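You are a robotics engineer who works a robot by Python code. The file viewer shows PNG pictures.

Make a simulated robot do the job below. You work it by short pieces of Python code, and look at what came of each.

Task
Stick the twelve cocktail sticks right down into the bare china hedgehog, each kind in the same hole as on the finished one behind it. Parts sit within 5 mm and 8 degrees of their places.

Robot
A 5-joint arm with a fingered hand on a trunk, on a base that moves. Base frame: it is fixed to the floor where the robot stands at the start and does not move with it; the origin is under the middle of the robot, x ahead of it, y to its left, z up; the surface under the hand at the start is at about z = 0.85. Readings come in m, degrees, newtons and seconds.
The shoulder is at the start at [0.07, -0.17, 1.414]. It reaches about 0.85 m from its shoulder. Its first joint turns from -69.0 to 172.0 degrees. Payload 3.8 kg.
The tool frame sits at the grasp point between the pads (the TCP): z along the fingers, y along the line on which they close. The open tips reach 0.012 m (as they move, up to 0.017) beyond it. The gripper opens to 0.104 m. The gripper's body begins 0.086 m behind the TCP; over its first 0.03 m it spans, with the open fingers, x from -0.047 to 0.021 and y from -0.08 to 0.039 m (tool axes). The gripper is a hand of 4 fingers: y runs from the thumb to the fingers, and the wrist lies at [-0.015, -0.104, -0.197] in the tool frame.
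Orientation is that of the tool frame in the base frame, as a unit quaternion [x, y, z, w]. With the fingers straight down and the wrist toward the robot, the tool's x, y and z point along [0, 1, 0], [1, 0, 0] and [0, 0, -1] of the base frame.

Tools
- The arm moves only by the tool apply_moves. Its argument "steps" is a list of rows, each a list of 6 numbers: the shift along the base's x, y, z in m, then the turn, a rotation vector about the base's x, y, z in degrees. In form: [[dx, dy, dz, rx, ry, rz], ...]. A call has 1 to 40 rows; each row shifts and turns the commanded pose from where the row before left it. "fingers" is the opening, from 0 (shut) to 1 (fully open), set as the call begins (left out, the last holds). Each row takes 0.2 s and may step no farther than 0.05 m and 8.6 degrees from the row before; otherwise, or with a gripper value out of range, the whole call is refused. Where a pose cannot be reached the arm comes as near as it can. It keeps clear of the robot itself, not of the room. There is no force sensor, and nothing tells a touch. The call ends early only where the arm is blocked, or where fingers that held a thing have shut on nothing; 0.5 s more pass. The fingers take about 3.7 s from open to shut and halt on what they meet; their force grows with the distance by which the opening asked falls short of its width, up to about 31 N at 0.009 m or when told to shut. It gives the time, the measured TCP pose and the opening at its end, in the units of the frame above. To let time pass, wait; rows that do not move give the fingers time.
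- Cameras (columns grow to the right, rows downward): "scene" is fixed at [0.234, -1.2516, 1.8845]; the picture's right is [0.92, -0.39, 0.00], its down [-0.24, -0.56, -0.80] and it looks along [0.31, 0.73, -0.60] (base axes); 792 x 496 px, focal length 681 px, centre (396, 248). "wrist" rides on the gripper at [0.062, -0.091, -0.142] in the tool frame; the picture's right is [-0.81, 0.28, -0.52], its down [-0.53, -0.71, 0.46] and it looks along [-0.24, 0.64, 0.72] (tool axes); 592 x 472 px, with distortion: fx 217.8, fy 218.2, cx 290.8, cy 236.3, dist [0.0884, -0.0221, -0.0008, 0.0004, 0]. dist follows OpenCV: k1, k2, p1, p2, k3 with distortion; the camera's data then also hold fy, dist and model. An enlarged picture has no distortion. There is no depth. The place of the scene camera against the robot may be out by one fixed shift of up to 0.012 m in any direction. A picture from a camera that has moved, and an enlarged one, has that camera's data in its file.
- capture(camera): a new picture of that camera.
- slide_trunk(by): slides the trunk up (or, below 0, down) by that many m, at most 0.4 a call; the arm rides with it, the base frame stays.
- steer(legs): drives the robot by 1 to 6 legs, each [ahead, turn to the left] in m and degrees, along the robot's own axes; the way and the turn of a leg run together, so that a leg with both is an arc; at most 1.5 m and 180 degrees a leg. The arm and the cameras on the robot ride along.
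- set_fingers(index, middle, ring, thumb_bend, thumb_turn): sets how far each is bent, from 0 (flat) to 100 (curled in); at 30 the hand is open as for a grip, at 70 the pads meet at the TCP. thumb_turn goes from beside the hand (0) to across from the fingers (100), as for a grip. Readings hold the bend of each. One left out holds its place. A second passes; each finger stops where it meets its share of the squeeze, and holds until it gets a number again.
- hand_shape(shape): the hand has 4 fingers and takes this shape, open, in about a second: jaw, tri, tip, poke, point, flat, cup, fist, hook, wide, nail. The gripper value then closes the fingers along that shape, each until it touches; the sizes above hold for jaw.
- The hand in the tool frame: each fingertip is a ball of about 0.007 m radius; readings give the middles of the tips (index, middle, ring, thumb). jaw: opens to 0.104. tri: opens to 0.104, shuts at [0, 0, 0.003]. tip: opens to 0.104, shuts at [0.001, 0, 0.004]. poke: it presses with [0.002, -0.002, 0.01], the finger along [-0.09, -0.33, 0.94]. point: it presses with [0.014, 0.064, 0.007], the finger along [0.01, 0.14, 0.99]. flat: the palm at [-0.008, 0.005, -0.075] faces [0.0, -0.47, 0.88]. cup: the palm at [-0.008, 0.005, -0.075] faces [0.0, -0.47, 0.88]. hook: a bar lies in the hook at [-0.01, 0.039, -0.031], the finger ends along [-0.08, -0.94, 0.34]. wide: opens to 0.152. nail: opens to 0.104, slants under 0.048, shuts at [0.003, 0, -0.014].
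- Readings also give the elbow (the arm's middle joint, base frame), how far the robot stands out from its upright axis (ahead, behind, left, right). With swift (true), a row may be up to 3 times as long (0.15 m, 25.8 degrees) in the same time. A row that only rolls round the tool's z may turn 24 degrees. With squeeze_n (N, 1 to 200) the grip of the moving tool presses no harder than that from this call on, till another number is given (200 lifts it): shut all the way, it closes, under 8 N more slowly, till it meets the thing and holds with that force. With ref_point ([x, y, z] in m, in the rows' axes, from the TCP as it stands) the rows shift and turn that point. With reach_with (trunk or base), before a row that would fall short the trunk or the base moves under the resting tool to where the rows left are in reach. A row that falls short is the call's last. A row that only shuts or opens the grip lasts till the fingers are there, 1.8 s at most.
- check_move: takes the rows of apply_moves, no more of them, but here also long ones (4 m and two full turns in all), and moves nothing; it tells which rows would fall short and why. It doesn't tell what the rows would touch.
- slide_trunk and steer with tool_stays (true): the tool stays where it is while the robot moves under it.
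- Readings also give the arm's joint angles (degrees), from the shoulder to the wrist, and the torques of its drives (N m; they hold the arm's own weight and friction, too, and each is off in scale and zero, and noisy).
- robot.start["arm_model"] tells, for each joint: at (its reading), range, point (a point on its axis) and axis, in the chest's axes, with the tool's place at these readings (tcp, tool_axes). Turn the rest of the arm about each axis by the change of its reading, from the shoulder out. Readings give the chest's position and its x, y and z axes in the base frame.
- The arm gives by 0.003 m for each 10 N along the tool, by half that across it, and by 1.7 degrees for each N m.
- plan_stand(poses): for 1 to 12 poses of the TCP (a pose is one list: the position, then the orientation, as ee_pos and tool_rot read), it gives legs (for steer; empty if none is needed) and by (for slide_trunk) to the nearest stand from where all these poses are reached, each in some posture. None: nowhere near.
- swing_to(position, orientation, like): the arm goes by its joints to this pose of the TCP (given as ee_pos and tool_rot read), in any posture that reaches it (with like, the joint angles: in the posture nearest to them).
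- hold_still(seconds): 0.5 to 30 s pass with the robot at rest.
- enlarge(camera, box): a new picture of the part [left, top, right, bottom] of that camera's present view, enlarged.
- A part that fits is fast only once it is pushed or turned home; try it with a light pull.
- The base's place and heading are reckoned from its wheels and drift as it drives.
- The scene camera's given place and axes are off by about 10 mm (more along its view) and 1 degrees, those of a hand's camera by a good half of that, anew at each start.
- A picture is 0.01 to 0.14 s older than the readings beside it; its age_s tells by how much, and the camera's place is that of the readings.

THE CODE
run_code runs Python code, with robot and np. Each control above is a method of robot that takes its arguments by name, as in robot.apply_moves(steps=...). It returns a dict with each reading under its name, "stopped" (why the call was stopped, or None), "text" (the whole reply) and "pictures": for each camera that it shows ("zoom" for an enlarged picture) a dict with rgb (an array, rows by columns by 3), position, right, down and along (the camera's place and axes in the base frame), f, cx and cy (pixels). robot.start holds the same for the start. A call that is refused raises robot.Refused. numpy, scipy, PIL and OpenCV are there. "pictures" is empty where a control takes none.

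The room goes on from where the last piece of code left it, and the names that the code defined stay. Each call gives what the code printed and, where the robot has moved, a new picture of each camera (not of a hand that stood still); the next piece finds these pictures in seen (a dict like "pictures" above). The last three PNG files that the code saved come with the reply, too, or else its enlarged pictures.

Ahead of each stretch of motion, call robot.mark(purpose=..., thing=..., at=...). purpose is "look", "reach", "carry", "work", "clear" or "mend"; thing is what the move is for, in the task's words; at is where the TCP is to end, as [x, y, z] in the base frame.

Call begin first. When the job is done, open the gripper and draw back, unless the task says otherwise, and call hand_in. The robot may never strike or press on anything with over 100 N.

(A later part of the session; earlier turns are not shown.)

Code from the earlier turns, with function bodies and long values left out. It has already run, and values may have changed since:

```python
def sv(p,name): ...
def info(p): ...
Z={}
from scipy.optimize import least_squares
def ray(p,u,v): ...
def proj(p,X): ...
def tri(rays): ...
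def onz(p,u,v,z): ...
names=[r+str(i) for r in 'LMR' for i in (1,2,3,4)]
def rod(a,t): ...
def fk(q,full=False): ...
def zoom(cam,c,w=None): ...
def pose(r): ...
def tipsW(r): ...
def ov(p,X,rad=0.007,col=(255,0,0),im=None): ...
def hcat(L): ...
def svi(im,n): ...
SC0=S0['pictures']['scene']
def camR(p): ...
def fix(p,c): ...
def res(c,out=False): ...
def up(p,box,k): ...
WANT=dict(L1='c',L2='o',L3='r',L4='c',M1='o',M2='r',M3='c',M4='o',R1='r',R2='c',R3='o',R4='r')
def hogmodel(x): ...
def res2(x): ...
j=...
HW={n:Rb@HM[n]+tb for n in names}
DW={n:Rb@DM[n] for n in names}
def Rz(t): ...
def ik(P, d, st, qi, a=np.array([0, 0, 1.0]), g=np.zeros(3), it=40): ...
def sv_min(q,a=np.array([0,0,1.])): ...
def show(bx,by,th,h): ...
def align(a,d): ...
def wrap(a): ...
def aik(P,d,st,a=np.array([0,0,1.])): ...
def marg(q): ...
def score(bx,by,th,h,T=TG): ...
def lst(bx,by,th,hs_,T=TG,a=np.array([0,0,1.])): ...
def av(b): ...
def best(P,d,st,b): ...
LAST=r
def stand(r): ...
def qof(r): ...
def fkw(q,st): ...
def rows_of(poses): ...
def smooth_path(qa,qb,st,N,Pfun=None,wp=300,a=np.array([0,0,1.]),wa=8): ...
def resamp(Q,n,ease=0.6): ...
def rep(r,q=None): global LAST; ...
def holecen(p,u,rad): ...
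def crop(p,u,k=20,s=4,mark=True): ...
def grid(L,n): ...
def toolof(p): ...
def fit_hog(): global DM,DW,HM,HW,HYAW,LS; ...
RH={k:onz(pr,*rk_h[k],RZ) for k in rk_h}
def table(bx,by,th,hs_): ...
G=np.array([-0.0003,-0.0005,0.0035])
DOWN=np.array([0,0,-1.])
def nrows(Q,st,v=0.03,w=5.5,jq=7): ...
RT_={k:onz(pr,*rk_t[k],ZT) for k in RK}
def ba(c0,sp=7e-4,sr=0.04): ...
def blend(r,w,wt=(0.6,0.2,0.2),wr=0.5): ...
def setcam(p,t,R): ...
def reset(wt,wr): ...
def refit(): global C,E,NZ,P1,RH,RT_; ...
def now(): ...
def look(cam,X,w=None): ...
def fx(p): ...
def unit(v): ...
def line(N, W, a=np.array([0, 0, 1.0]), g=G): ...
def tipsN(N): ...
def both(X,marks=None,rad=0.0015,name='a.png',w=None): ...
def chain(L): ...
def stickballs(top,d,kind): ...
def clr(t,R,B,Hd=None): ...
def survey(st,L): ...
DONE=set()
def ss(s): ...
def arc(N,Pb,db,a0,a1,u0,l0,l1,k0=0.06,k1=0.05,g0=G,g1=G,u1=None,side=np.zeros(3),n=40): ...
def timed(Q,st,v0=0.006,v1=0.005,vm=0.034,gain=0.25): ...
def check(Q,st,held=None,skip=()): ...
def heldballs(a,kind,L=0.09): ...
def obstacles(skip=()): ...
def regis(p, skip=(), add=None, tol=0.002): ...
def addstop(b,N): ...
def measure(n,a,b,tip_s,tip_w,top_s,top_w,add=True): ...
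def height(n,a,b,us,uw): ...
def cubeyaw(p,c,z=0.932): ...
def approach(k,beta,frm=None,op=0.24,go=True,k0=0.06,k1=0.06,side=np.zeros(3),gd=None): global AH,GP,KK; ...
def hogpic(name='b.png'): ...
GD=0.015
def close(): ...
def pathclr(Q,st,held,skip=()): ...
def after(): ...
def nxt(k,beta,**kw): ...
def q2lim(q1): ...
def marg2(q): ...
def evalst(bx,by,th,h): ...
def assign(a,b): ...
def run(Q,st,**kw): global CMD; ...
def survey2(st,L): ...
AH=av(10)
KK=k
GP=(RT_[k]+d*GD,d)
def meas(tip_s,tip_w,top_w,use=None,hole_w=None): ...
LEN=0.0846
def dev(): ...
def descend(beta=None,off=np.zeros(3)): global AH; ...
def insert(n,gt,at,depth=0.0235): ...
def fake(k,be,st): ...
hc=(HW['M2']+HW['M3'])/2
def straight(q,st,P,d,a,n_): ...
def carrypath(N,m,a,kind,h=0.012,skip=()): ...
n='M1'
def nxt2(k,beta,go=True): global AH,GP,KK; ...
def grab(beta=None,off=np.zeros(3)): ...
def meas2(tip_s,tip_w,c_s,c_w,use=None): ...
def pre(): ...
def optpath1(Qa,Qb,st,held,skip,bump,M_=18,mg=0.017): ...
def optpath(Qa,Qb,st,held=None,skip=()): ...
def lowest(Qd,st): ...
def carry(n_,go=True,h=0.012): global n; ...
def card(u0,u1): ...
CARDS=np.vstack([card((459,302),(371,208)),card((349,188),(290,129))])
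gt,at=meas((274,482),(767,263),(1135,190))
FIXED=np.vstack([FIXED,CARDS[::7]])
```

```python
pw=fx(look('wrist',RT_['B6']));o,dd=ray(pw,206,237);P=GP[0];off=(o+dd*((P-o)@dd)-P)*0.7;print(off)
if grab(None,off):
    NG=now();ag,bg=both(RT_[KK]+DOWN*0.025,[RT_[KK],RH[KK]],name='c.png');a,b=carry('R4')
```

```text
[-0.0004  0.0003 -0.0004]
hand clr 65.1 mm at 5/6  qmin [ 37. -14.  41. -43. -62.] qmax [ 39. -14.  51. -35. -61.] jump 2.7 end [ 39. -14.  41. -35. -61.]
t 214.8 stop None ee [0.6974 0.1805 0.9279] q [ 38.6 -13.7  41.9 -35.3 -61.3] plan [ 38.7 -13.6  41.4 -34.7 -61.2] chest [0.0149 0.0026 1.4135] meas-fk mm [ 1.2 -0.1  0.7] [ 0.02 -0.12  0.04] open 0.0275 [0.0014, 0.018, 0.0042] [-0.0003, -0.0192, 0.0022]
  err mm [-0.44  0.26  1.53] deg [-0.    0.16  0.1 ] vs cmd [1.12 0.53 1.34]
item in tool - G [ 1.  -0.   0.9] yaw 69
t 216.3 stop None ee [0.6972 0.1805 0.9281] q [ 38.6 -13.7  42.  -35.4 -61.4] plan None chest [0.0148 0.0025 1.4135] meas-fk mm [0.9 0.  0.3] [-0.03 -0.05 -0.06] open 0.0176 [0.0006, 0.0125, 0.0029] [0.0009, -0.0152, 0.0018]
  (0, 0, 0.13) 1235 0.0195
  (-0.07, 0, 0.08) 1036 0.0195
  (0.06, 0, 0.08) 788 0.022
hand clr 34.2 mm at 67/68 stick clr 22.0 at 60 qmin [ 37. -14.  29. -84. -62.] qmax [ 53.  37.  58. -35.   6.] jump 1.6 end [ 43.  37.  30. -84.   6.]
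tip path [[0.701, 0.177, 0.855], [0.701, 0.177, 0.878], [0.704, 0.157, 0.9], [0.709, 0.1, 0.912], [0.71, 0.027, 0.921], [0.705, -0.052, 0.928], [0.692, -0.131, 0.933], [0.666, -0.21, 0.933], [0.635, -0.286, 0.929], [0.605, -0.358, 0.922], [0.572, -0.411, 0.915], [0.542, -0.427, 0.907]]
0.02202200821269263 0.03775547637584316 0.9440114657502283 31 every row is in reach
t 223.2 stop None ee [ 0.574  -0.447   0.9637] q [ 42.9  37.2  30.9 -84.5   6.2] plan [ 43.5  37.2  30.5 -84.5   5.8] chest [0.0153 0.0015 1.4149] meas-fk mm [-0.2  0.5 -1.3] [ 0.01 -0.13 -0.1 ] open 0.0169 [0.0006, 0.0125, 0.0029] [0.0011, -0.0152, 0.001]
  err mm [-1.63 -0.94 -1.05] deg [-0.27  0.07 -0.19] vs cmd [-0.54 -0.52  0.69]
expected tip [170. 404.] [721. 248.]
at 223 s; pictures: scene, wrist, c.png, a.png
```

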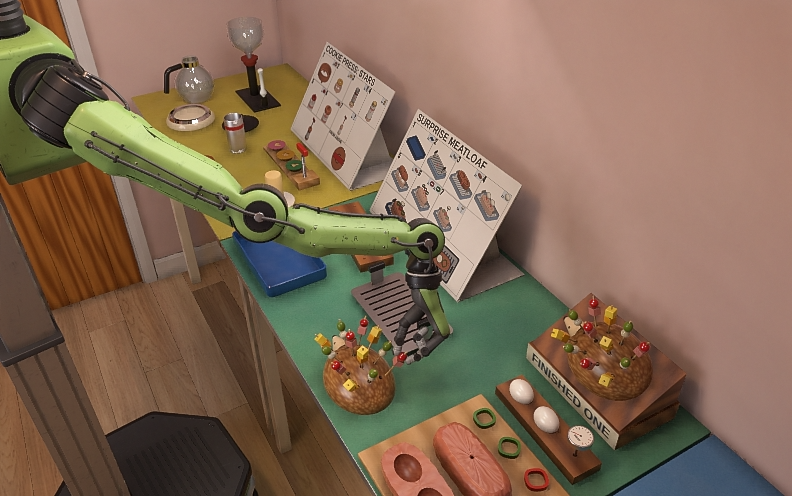

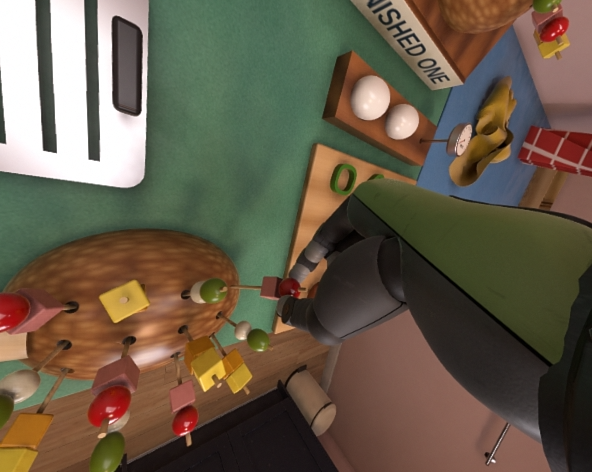

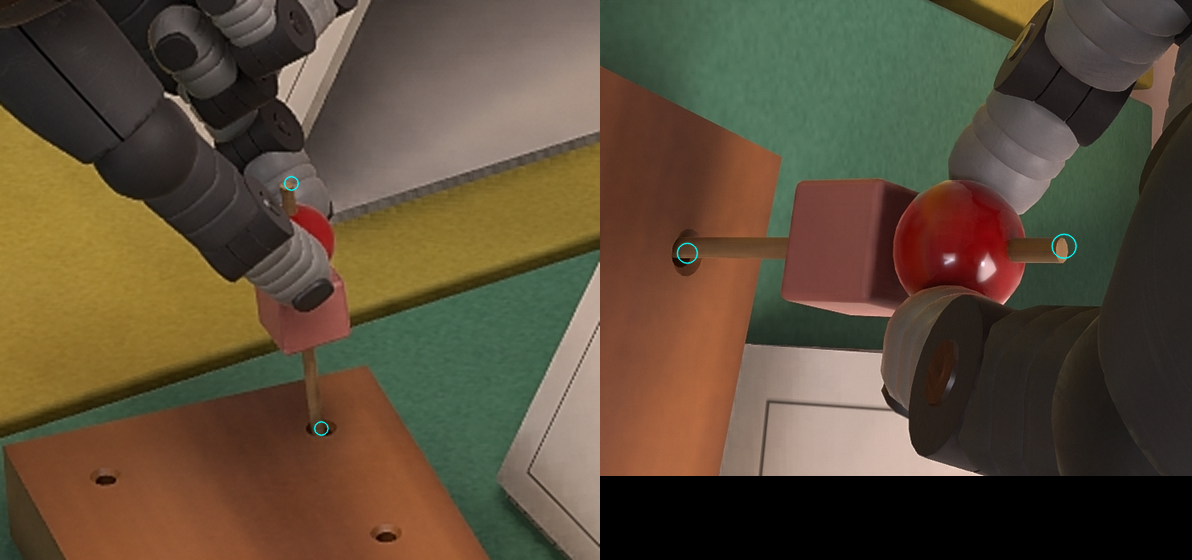

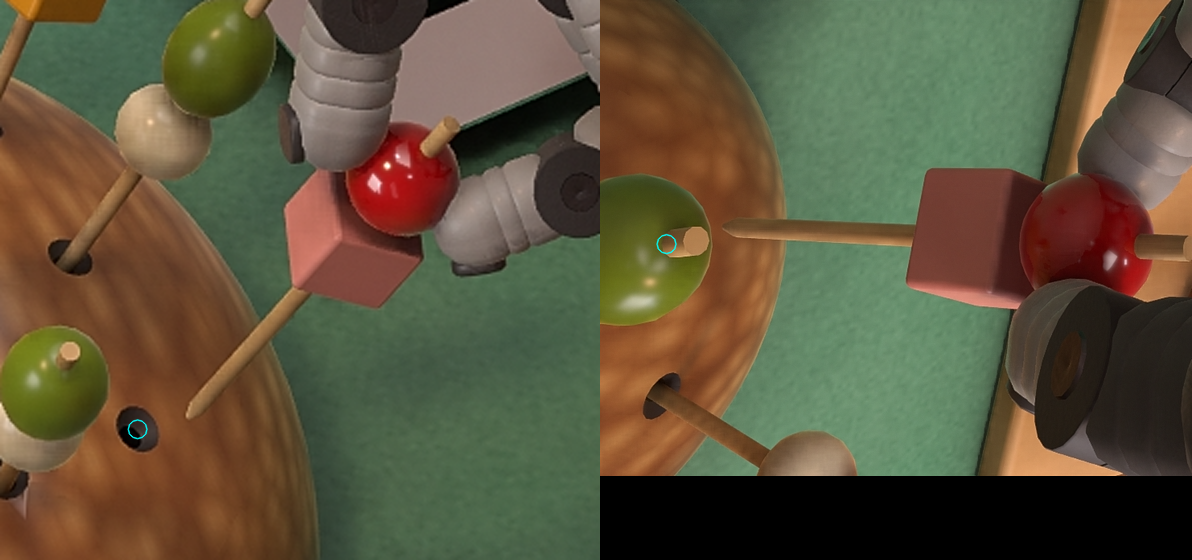

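```python
N=now();qb=fx(b);e=(np.array([62,395])-proj(qb,HW['M4']))*((HW['M4']-qb['position'])@qb['along'])/qb['f'];print(e*1e3);qb['position']=qb['position']-e[0]*qb['right']-e[1]*qb['down']
tip,e1=tri([ray(fx(a),187,418),ray(qb,122,228)]);top,e2=tri([ray(fx(a),452,123),ray(qb,589,248)]);d=unit(tip-top);v=tip-HW[n];h=v@DW[n]
print(np.linalg.norm(e1[0])*2e3,np.linalg.norm(e2[0])*2e3,np.linalg.norm(tip-top),h,(v-h*DW[n])*1e3,np.degrees(np.arccos(-d@DW[n])),N['R'].T@(top+d*GD-N['t']))
gt,at=N['R'].T@(tip-N['t']),N['R'].T@d
Z['chk2']=zoom('wrist',(140,365),280);sv(Z['chk2'],'b.png');sv(Z['chk1'],'c.png')
```

```text
[0.2534 0.5492]
0.2957765518448522 0.11019433315940408 0.084822794220034 0.009083620690085939 [ 2.111  -2.7054 -2.1617] 3.685031473947487 [ 0.0022 -0.0005  0.0041]
at 223 s; pictures: b.png, c.png
```

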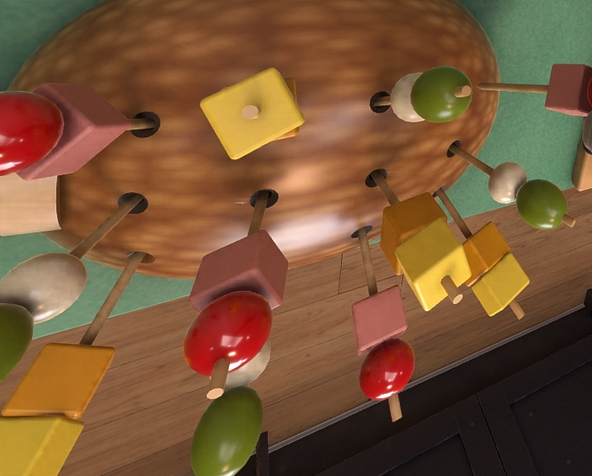

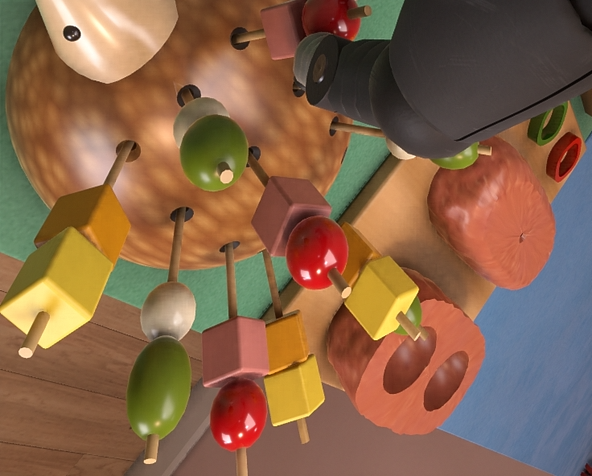

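```python
setcam(Z['chk2'],N['t'],N['R']);insert(n,gt,at);a,b=after()
```

```text
hand clr 14.5 mm at 11/12  qmin [ 43.  36.  20. -84.   1.] qmax [ 49.  37.  31. -80.   6.] jump 4.0 end [ 45.  36.  21. -80.   5.]
t 225.9 stop None ee [ 0.5607 -0.4384  0.937 ] q [ 45.3  35.9  21.6 -79.7   5.1] plan [ 45.4  35.9  21.3 -79.7   4.8] chest [0.0153 0.0016 1.4149] meas-fk mm [ 0.5 -0.2 -0.8] [-0.08 -0.01  0.06] open 0.017 [0.0006, 0.0125, 0.0029] [0.0011, -0.0152, 0.001]
  err mm [0.94 0.1  0.12] deg [-0.11 -0.23 -0.14] vs cmd [ 0.39 -0.42  0.82]
tip depth if no slip 22.9 [12.28, 6.35, -0.03, 3.9, 0.18, -0.16, 0.05]
at 226 s; pictures: scene, wrist, a.png
```

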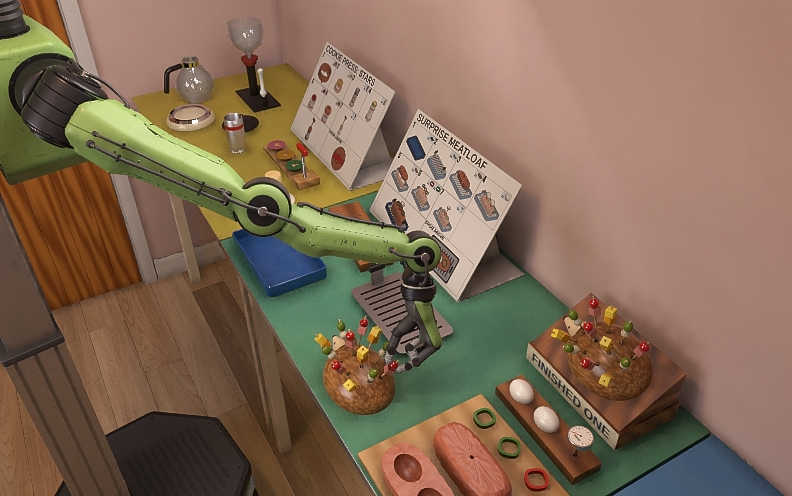

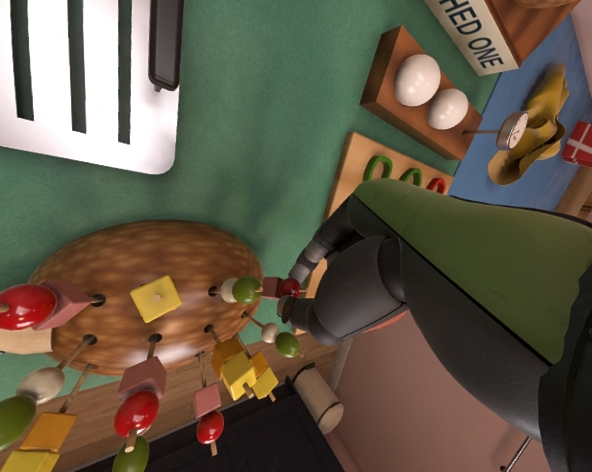

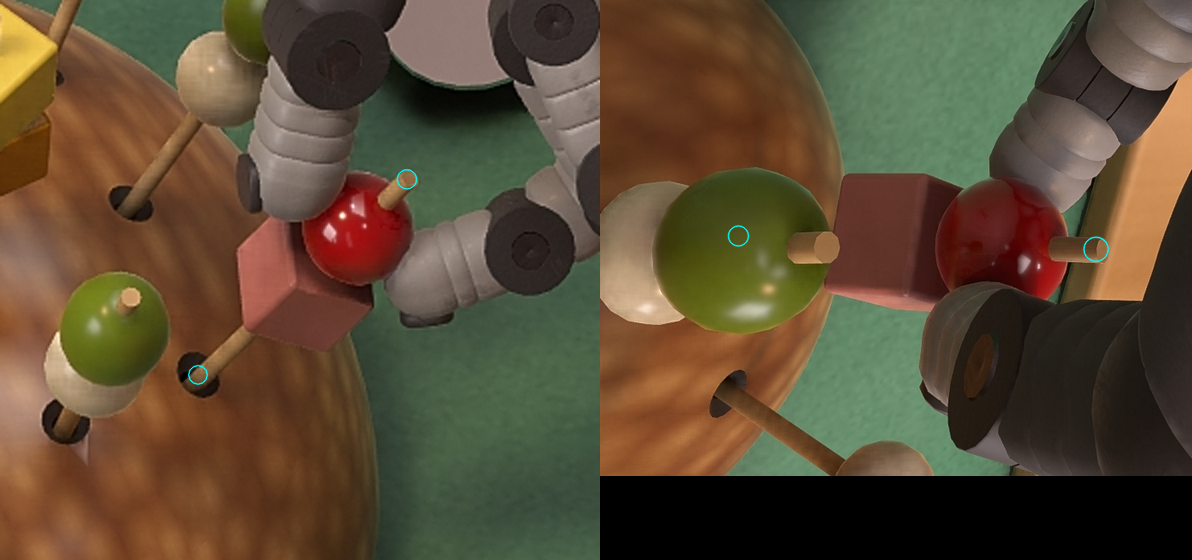

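```python
DONE.add('R4');robot.mark(purpose='clear',thing='china hedgehog with its twelve sticks',at=[0.56,-0.44,1.09]);rep(robot.apply_moves(steps=[[0]*6],fingers=0.24));assert LAST['opening']>0.02
N=now();st=N['st'];p,R=fkw(N['q'],st);P=p+R@G
Qd,em=arc(N,np.array([0.56,-0.44,1.09]),unit(np.array([0.1,0.15,-1])),AH,AH,DW['R4'],0.028,0.001,k0=0.03,k1=0.03,u1=unit(np.array([0.3,-0.15,-1])));c=check(Qd,st,skip=['R4']);c2=pathclr(Qd,st,None)[0];Q=timed(Qd,st,0.008,0.01);print(em,c2,len(Q))
tx=robot.check_move(steps=rows_of([fkw(q,st) for q in Q]))['text'];assert em<1e-3 and c>0.005 and c2>0.008 and tx.startswith('every'),tx
j=min(i for i,q in enumerate(Q) if fkw(q,st)[0][2]>1.0);print(j)
run(Q[:j+1],st);run(Q[j:],st,fingers=1.0)
Z['end_s']=zoom('scene',(358,357),145);Z['end_w']=look('wrist',hc+[0,0,0.03],200)
TT=np.array([HW[m]+DW[m]*LS for m in names])
for k,f_ in[('end_s','a.png'),('end_w','b.png')]:
    p=Z[k];Z[k+'2']=up(p,(100,0,700,496) if k=='end_s' else (0,0,592,476),2);sv(Z[k+'2'],f_);print(k,dict(zip(names,proj(fx(Z[k+'2']),TT).round(0).tolist())))
print(dict(zip(names,proj(fx(Z['end_w2']),np.array([HW[m] for m in names])).round(0).tolist())))
```

```text
t 227.3 stop None ee [ 0.5596 -0.4379  0.9365] q [ 45.3  35.9  21.5 -79.6   5.1] plan None chest [0.0154 0.0015 1.4149] meas-fk mm [-0.4  0.5 -0.8] [-0.03  0.18  0.09] open 0.0236 [-0.0001, 0.0187, 0.0047] [-0.0003, -0.0207, 0.0021]
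hand clr 13.8 mm at 0/53  qmin [  32.   36.   20. -115.    1.] qmax [ 49.  44.  65. -80.  64.] jump 2.2 end [  38.   44.   61. -115.   64.]
0.028692844674822703 0.016653030170330214 17
Traceback (most recent call last):
  File "code83", line 5, in <module>
    tx=robot.check_move(steps=rows_of([fkw(q,st) for q in Q]))['text'];assert em<1e-3 and c>0.005 and c2>0.008 and tx.startswith('every'),tx
                                                                              ^^^^^^^^^^^^^^^^^^^^^^^^^^^^^^^^^^^^^^^^^^^^^^^^^^^^^^^^^^^
AssertionError: every row is in reach
fingertips at the last pose, as now bent (base frame): [[0.583, -0.467, 1.084], [0.593, -0.45, 1.141], [0.579, -0.45, 1.152], [0.583, -0.428, 1.09]]
at 227 s; pictures: scene, wrist
```

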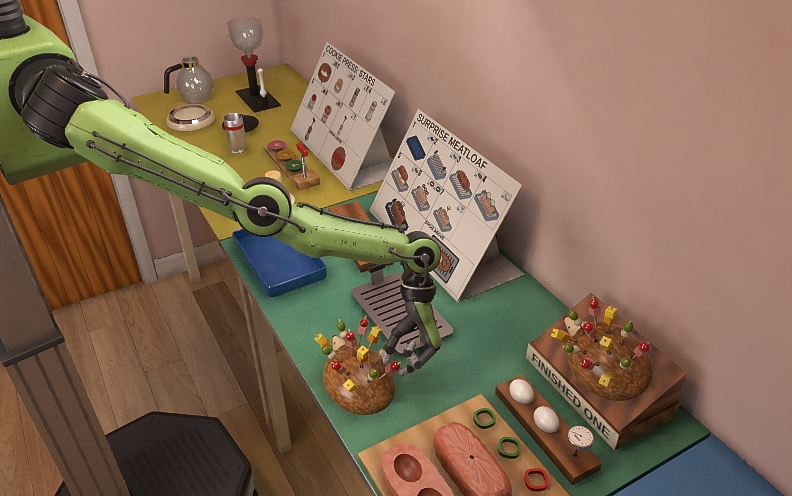

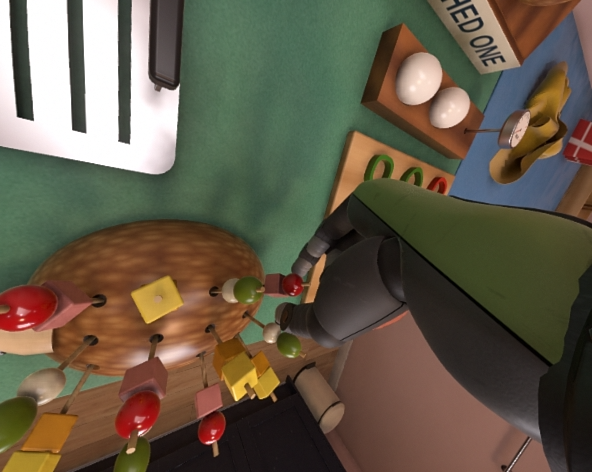

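```python
from scipy.interpolate import CubicHermiteSpline
Qa=straight(N['q'],st,P+DW['R4']*0.028,R@AH,AH,8)
qe=least_squares(lambda q:np.r_[(fkw(q,st)[0]-[0.57,-0.45,1.09])*1000,(q-Qa[-1])*np.array([.1,.1,.1,1,1])],Qa[-1]).x;print(qe)
Qd=np.vstack([Qa,CubicHermiteSpline([0,1],[Qa[-1],qe],[(Qa[-1]-Qa[-2])*25,qe-Qa[-1]])(np.linspace(0,1,30)[1:])])
c=check(Qd,st,skip=['R4']);c2=pathclr(Qd,st,None)[0];Q=timed(Qd,st,0.008,0.01);print(c2,len(Q))
tx=robot.check_move(steps=rows_of([fkw(q,st) for q in Q]))['text'];assert c>0.005 and c2>0.008 and tx.startswith('every'),tx
j=min(i for i,q in enumerate(Q) if fkw(q,st)[0][2]>0.995);print(j)
robot.mark(purpose='clear',thing='china hedgehog with its twelve sticks',at=[0.57,-0.45,1.09])
run(Q[:j+1],st);run(Q[j:],st,fingers=1.0)
Z['end_s']=zoom('scene',(358,357),145);Z['end_w']=look('wrist',hc+[0,0,0.03],200)
TT=np.array([HW[m]+DW[m]*LS for m in names])
for k,f_ in[('end_s','a.png'),('end_w','b.png')]:
    p=Z[k];Z[k+'2']=up(p,(100,0,700,496) if k=='end_s' else (0,0,592,476),2);sv(Z[k+'2'],f_);print(k,dict(zip(names,proj(fx(Z[k+'2']),TT).round(0).tolist())))
print(dict(zip(names,proj(fx(Z['end_w2']),np.array([HW[m] for m in names])).round(0).tolist())))
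```

```text
[ 82.5969  48.2852 -12.1834 -80.6233   1.4631]
hand clr 13.8 mm at 0/38  qmin [ 45.  36. -12. -81.  -0.] qmax [ 83.  48.  22. -80.   5.] jump 1.4 end [ 83.  48. -12. -81.   1.]
0.01716153760233398 11
Traceback (most recent call last):
  File "code84", line 7, in <module>
    tx=robot.check_move(steps=rows_of([fkw(q,st) for q in Q]))['text'];assert c>0.005 and c2>0.008 and tx.startswith('every'),tx
                                                                              ^^^^^^^^^^^^^^^^^^^^^^^^^^^^^^^^^^^^^^^^^^^^^^^
AssertionError: would fall short: row 8, 9, 10 (row 8: joint 3 at its end (1 is at the shoulder); short by 0.019 m and 5.0 degrees; no clear posture reaches the last pose from here; with reach_with the robot looks for a place from which the rows are in reach)
fingertips at the last pose, as now bent (base frame): [[0.579, -0.457, 1.073], [0.595, -0.471, 1.129], [0.588, -0.486, 1.136], [0.558, -0.44, 1.101]]
at 227 s; pictures: scene, wrist
```

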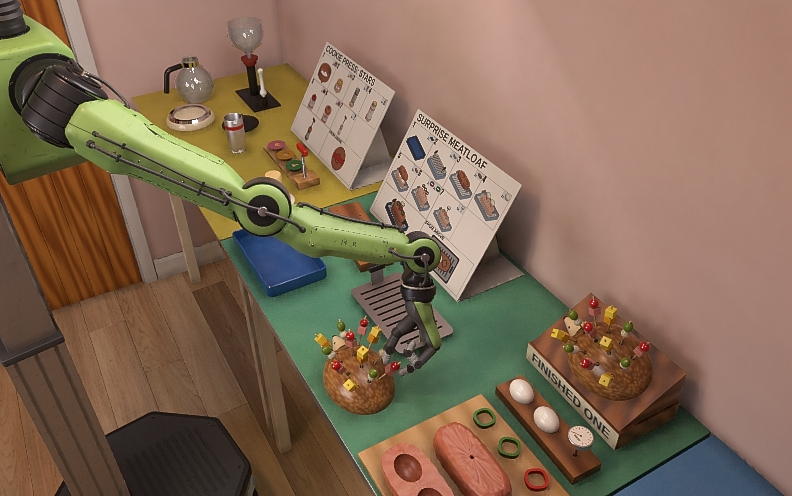

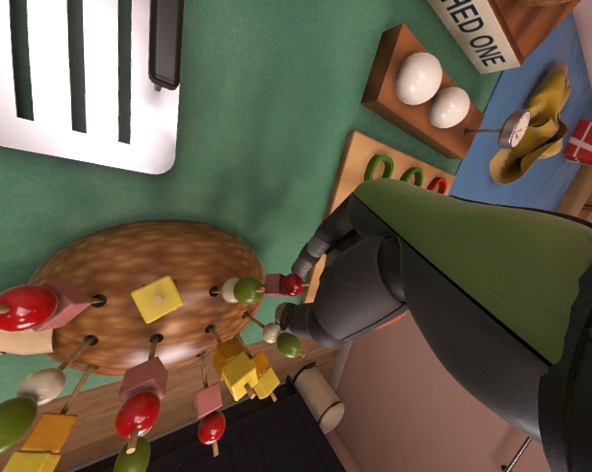

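```python
qe=least_squares(lambda q:np.r_[(fkw(q,st)[0]-[0.57,-0.45,1.08])*1000,(q-np.array([25,45,75,-88,8]))*np.array([.1,.1,.1,1,1])],[25,45,75,-88,8]).x;print(qe)
Qd=np.vstack([Qa,CubicHermiteSpline([0,1],[Qa[-1],qe],[(Qa[-1]-Qa[-2])*25,qe-Qa[-1]])(np.linspace(0,1,30)[1:])])
c=check(Qd,st,skip=['R4']);c2=pathclr(Qd,st,None)[0];Q=timed(Qd,st,0.008,0.01);print(c2,len(Q),np.array([fkw(q,st)[0] for q in Q]).round(3).tolist())
tx=robot.check_move(steps=rows_of([fkw(q,st) for q in Q]))['text'];assert c>0.005 and c2>0.008 and tx.startswith('every'),tx
j=min(i for i,q in enumerate(Q) if fkw(q,st)[0][2]>0.995);print(j)
robot.mark(purpose='clear',thing='china hedgehog with its twelve sticks',at=[0.57,-0.45,1.08])
run(Q[:j+1],st);run(Q[j:],st,fingers=1.0)
Z['end_s']=zoom('scene',(358,357),145);Z['end_w']=look('wrist',hc+[0,0,0.03],200)
TT=np.array([HW[m]+DW[m]*LS for m in names])
for k,f_ in[('end_s','a.png'),('end_w','b.png')]:
    p=Z[k];Z[k+'2']=up(p,(100,0,700,496) if k=='end_s' else (0,0,592,476),2);sv(Z[k+'2'],f_);print(k,dict(zip(names,proj(fx(Z[k+'2']),TT).round(0).tolist())))
print(dict(zip(names,proj(fx(Z['end_w2']),np.array([HW[m] for m in names])).round(0).tolist())))
```

```text
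[  4.1526  50.909   99.3117 -88.4164   7.9639]
hand clr 13.8 mm at 0/38  qmin [  4.  36.  20. -88.   0.] qmax [ 49.  51.  99. -80.   8.] jump 3.7 end [  4.  51.  99. -88.   8.]
0.017454517364500634 17 [[0.56, -0.438, 0.937], [0.564, -0.441, 0.944], [0.569, -0.444, 0.953], [0.575, -0.449, 0.964], [0.581, -0.462, 0.974], [0.585, -0.479, 0.983], [0.588, -0.492, 0.993], [0.59, -0.502, 1.002], [0.591, -0.508, 1.012], [0.592, -0.51, 1.022], [0.591, -0.509, 1.032], [0.59, -0.505, 1.042], [0.588, -0.497, 1.051], [0.584, -0.486, 1.06], [0.579, -0.473, 1.069], [0.574, -0.46, 1.075], [0.57, -0.45, 1.08]]
7
t 229.2 stop None ee [ 0.5919 -0.5021  1.0038] q [ 36.7  42.   43.7 -82.5   1.5] plan [ 36.5  42.   43.9 -82.5   1.9] chest [0.0149 0.0013 1.4149] meas-fk mm [ 1.8  0.3 -0. ] [0.04 0.12 0.03] open 0.0243 [0.0005, 0.0199, 0.0045] [-0.0003, -0.0207, 0.0021]
  err mm [ 0.61 -0.53  1.27] deg [0.12 0.13 0.29] vs cmd [ 0.58 -0.72  1.5 ]
t 231.6 stop None ee [ 0.5717 -0.4504  1.0791] q [  4.7  50.7  98.7 -88.4   7.3] plan [  4.2  50.9  99.3 -88.4   8. ] chest [0.0156 0.0015 1.4149] meas-fk mm [ 0.1  0.9 -0.8] [-0.04  0.02 -0.09] open 0.0972 [0.0, 0.0574, 0.0033] [0.0002, -0.0585, 0.0022]
  err mm [ 1.62 -1.2   0.22] deg [ 0.02  0.37 -0.04] vs cmd [ 1.6  -1.4   0.45]
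end_s {'L1': [148.0, 241.0], 'L2': [218.0, 374.0], 'L3': [329.0, 549.0], 'L4': [480.0, 765.0], 'M1': [400.0, 89.0], 'M2': [512.0, 202.0], 'M3': [637.0, 383.0], 'M4': [769.0, 626.0], 'R1': [669.0, 48.0], 'R2': [811.0, 149.0], 'R3': [933.0, 312.0], 'R4': [1031.0, 541.0]}
end_w {'L1': [-3396.0, 1115.0], 'L2': [-1118.0, 1264.0], 'L3': [-98.0, 1194.0], 'L4': [415.0, 1067.0], 'M1': [-1792.0, 19.0], 'M2': [-228.0, 460.0], 'M3': [451.0, 631.0], 'M4': [755.0, 692.0], 'R1': [-597.0, -552.0], 'R2': [299.0, -114.0], 'R3': [714.0, 154.0], 'R4': [902.0, 338.0]}
{'L1': [-1351.0, 389.0], 'L2': [-655.0, 594.0], 'L3': [-145.0, 678.0], 'L4': [190.0, 683.0], 'M1': [-1007.0, 116.0], 'M2': [-342.0, 327.0], 'M3': [100.0, 457.0], 'M4': [357.0, 525.0], 'R1': [-657.0, -104.0], 'R2': [-94.0, 84.0], 'R3': [258.0, 239.0], 'R4': [453.0, 360.0]}
at 233 s; pictures: scene, wrist, a.png, b.png
```

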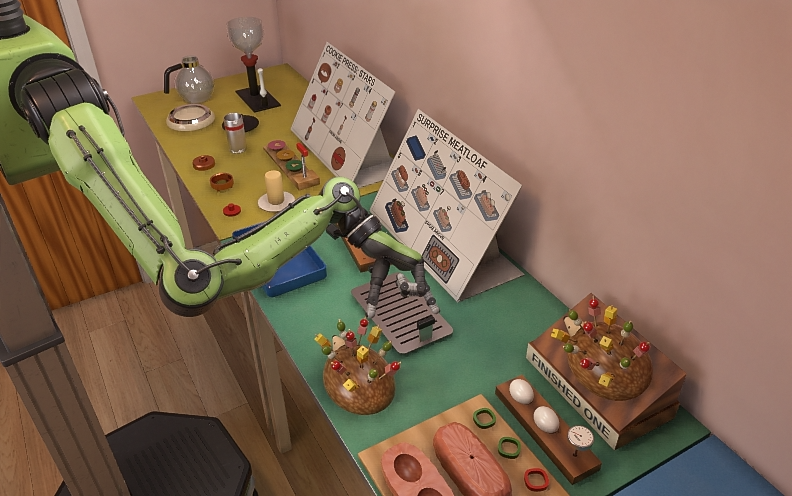

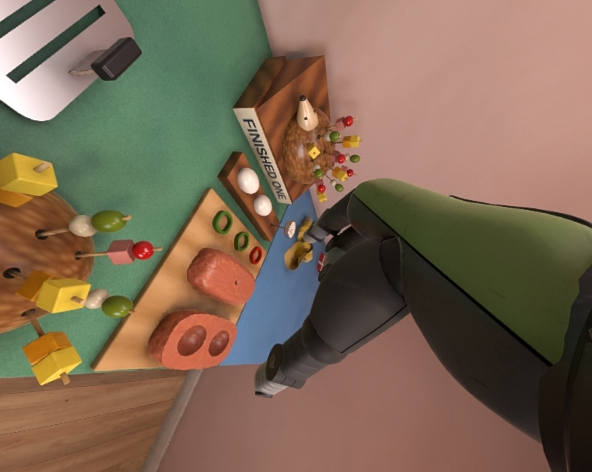

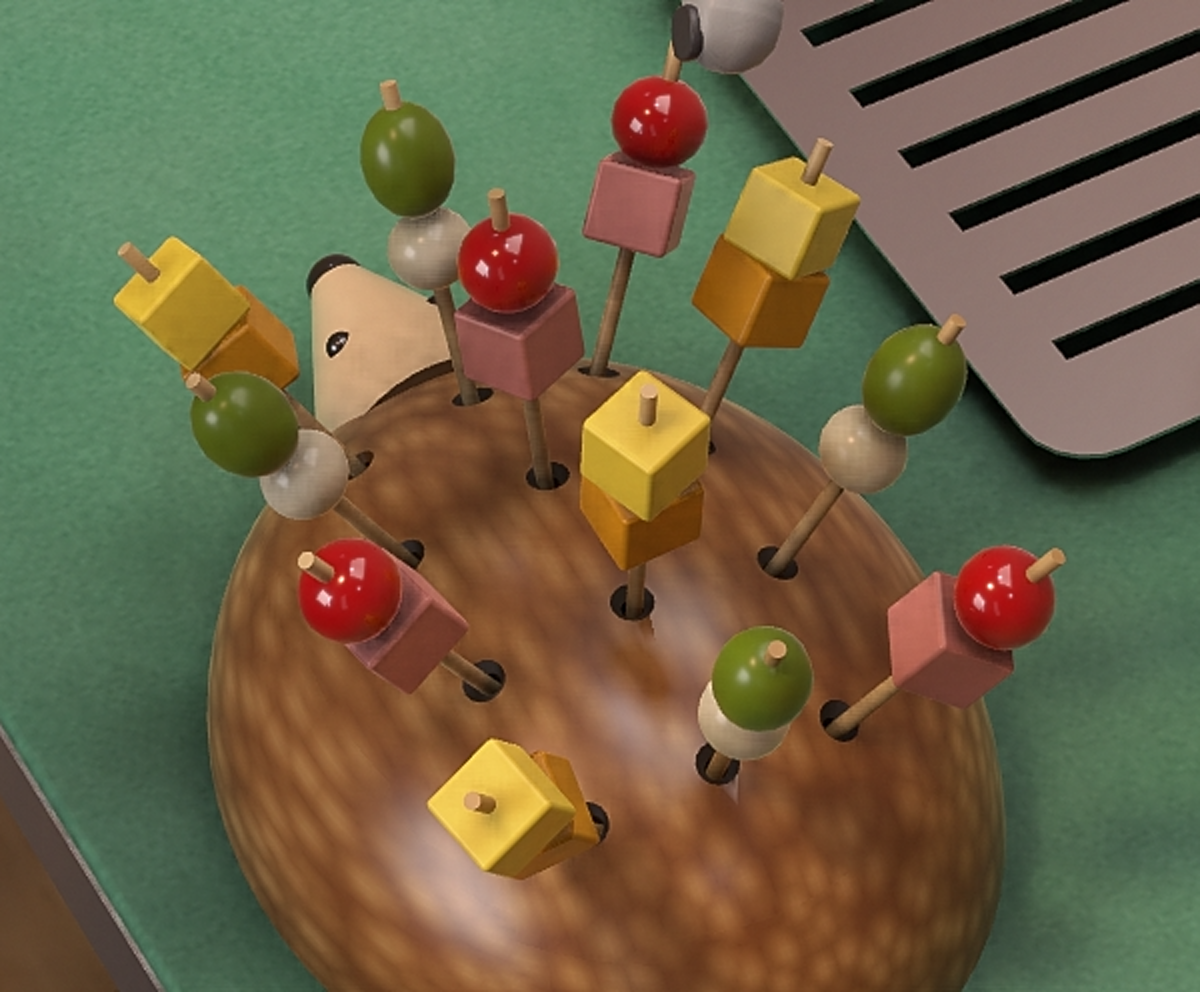

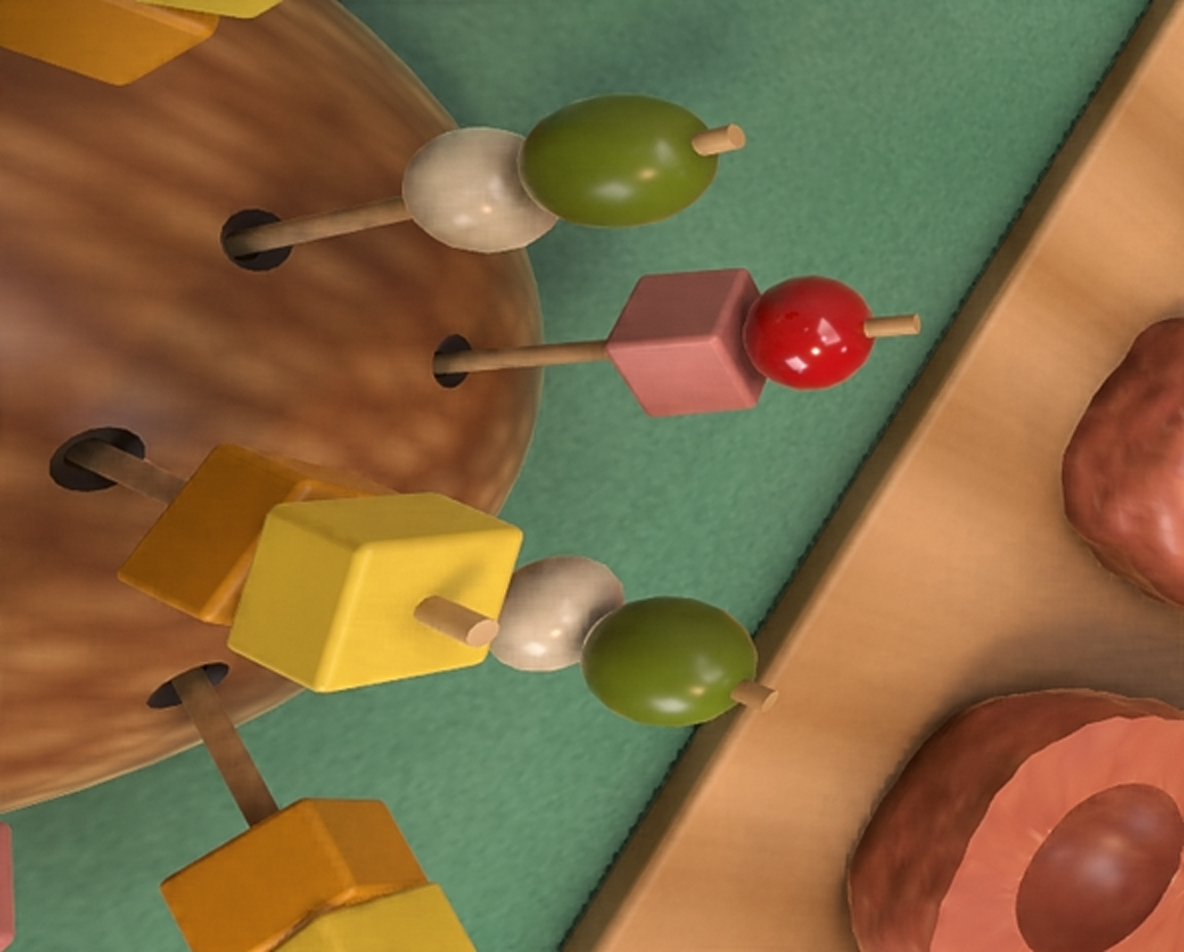

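```python
ts=dict(L1=(126,249),L2=(194,380),L3=(306,560),L4=(472,801),M1=(389,84),M2=(497,194),M3=(648,391),M4=(777,649),R2=(824,143),R3=(957,320),R4=(1058,556))
tw=[('chk1',dict(L1=(26,353),L2=(149,462),L4=(306,442),M1=(226,177),M2=(347,293),M3=(422,338),R3=(491,149))),('chk2',dict(L3=(396,419),L4=(521,317),M2=(215,393),M3=(456,298),M4=(574,223),R2=(251,112),R3=(465,90))),('end_w2',dict(R3=(736,136),R4=(917,324),M3=(482,632),M4=(770,701)))]
for m,u in ts.items():
    X,e=tri([ray(fx(Z['end_s2']),*u)]+[ray(fx(Z[k]),*d_[m]) for k,d_ in tw if m in d_]);tip=HW[m]-DW[m]*(LEN-LS);v=X-tip
    print(m,WANT[m],'above finished depth %.1f mm'%((np.linalg.norm(v)-LEN)*1e3),'lean %.1f deg'%np.degrees(np.arccos(unit(v)@DW[m])),'middle off %.1f mm'%(np.linalg.norm(X-HW[m]-DW[m]*LS)*500),'res %.1f'%(max(np.linalg.norm(x) for x in e)*1e3))
X,e=tri([ray(fx(Z['end_s2']),659,121),(HW['R1'],DW['R1'])]);print('R1 cherry',(X-HW['R1'])@DW['R1'],LS-0.0152,np.linalg.norm(e[0])*2)
s1=robot.capture(camera='scene')['pictures']['scene'];svi(np.vstack([SC0['rgb'],s1['rgb']]),'a.png');svi(hcat([Z['end_s']['rgb'],zoom('scene',(603,345),165)['rgb']]),'b.png')
```

```text
L1 c above finished depth 0.4 mm lean 4.1 deg middle off 3.0 mm res 0.5
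L2 o above finished depth 0.6 mm lean 3.6 deg middle off 2.7 mm res 0.5
L3 r above finished depth 0.6 mm lean 3.0 deg middle off 2.2 mm res 0.3
L4 c above finished depth 0.7 mm lean 4.1 deg middle off 3.1 mm res 0.5
M1 o above finished depth 0.1 mm lean 3.0 deg middle off 2.2 mm res 0.6
M2 r above finished depth 0.5 mm lean 2.6 deg middle off 1.9 mm res 0.5
M3 c above finished depth 0.9 mm lean 1.8 deg middle off 1.4 mm res 0.6
M4 o above finished depth 0.8 mm lean 3.0 deg middle off 2.3 mm res 0.3
R2 c above finished depth 0.4 mm lean 2.9 deg middle off 2.1 mm res 0.1
R3 o above finished depth -0.0 mm lean 3.2 deg middle off 2.3 mm res 0.4
R4 r above finished depth 0.4 mm lean 3.6 deg middle off 2.7 mm res 0.1
R1 cherry 0.04811654981976608 0.0466932695704576 0.0010114200675999877
at 235 s; pictures: a.png, b.png
```

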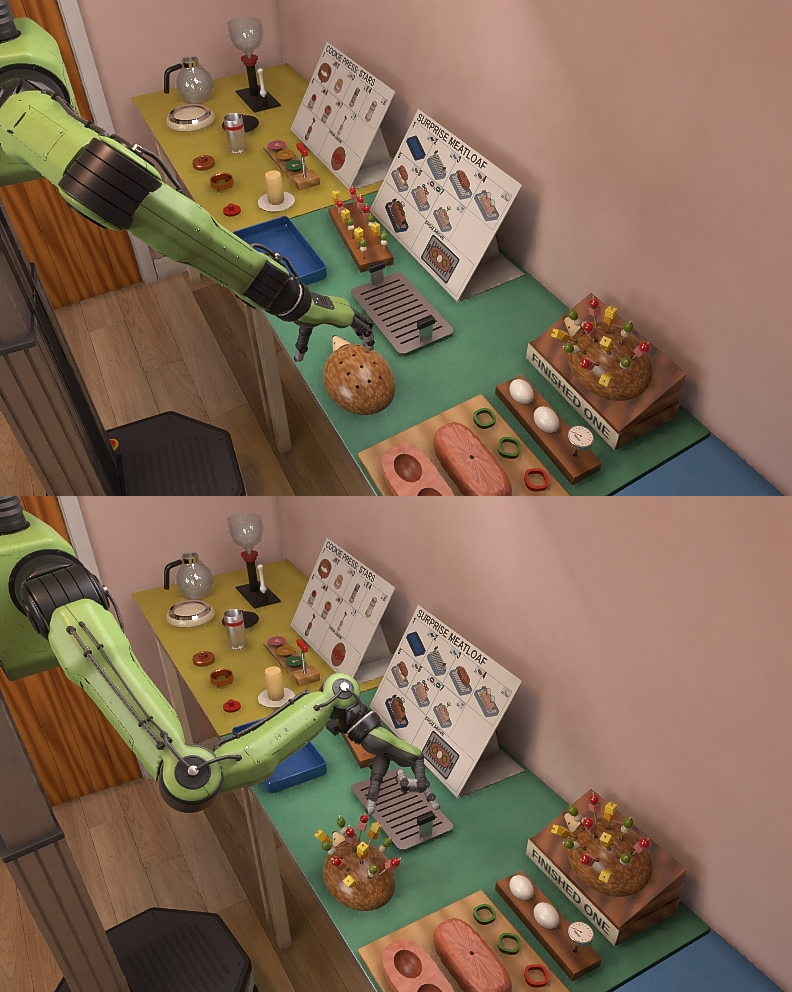

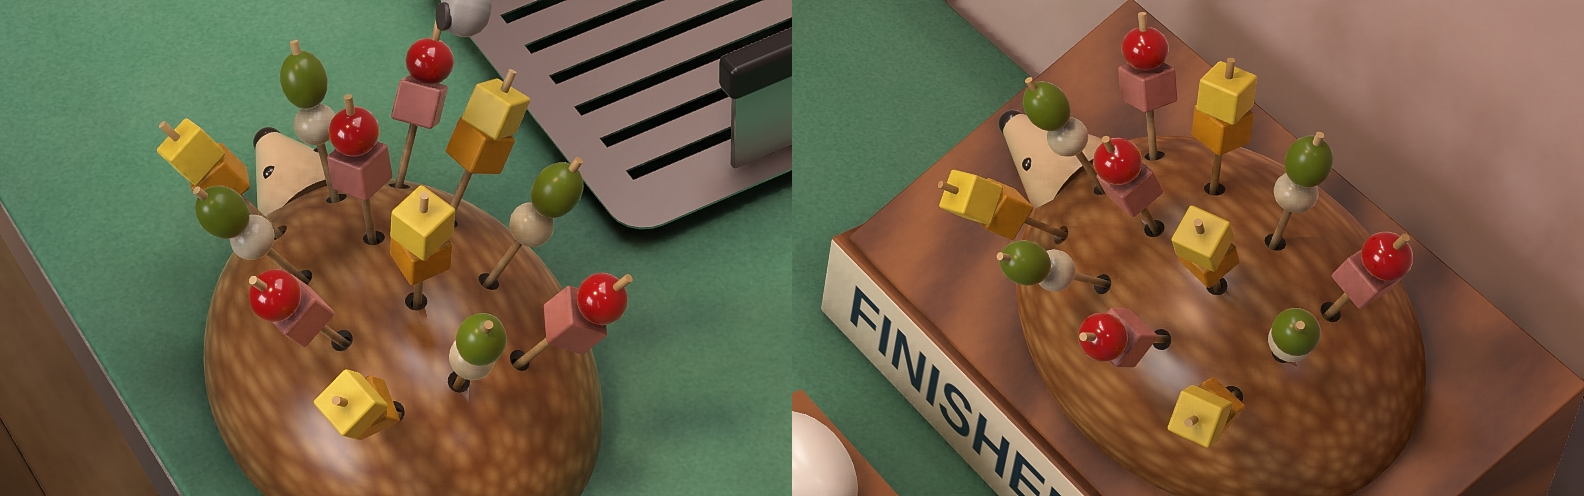

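Request:
hand_in()

```text
Handed in.
```

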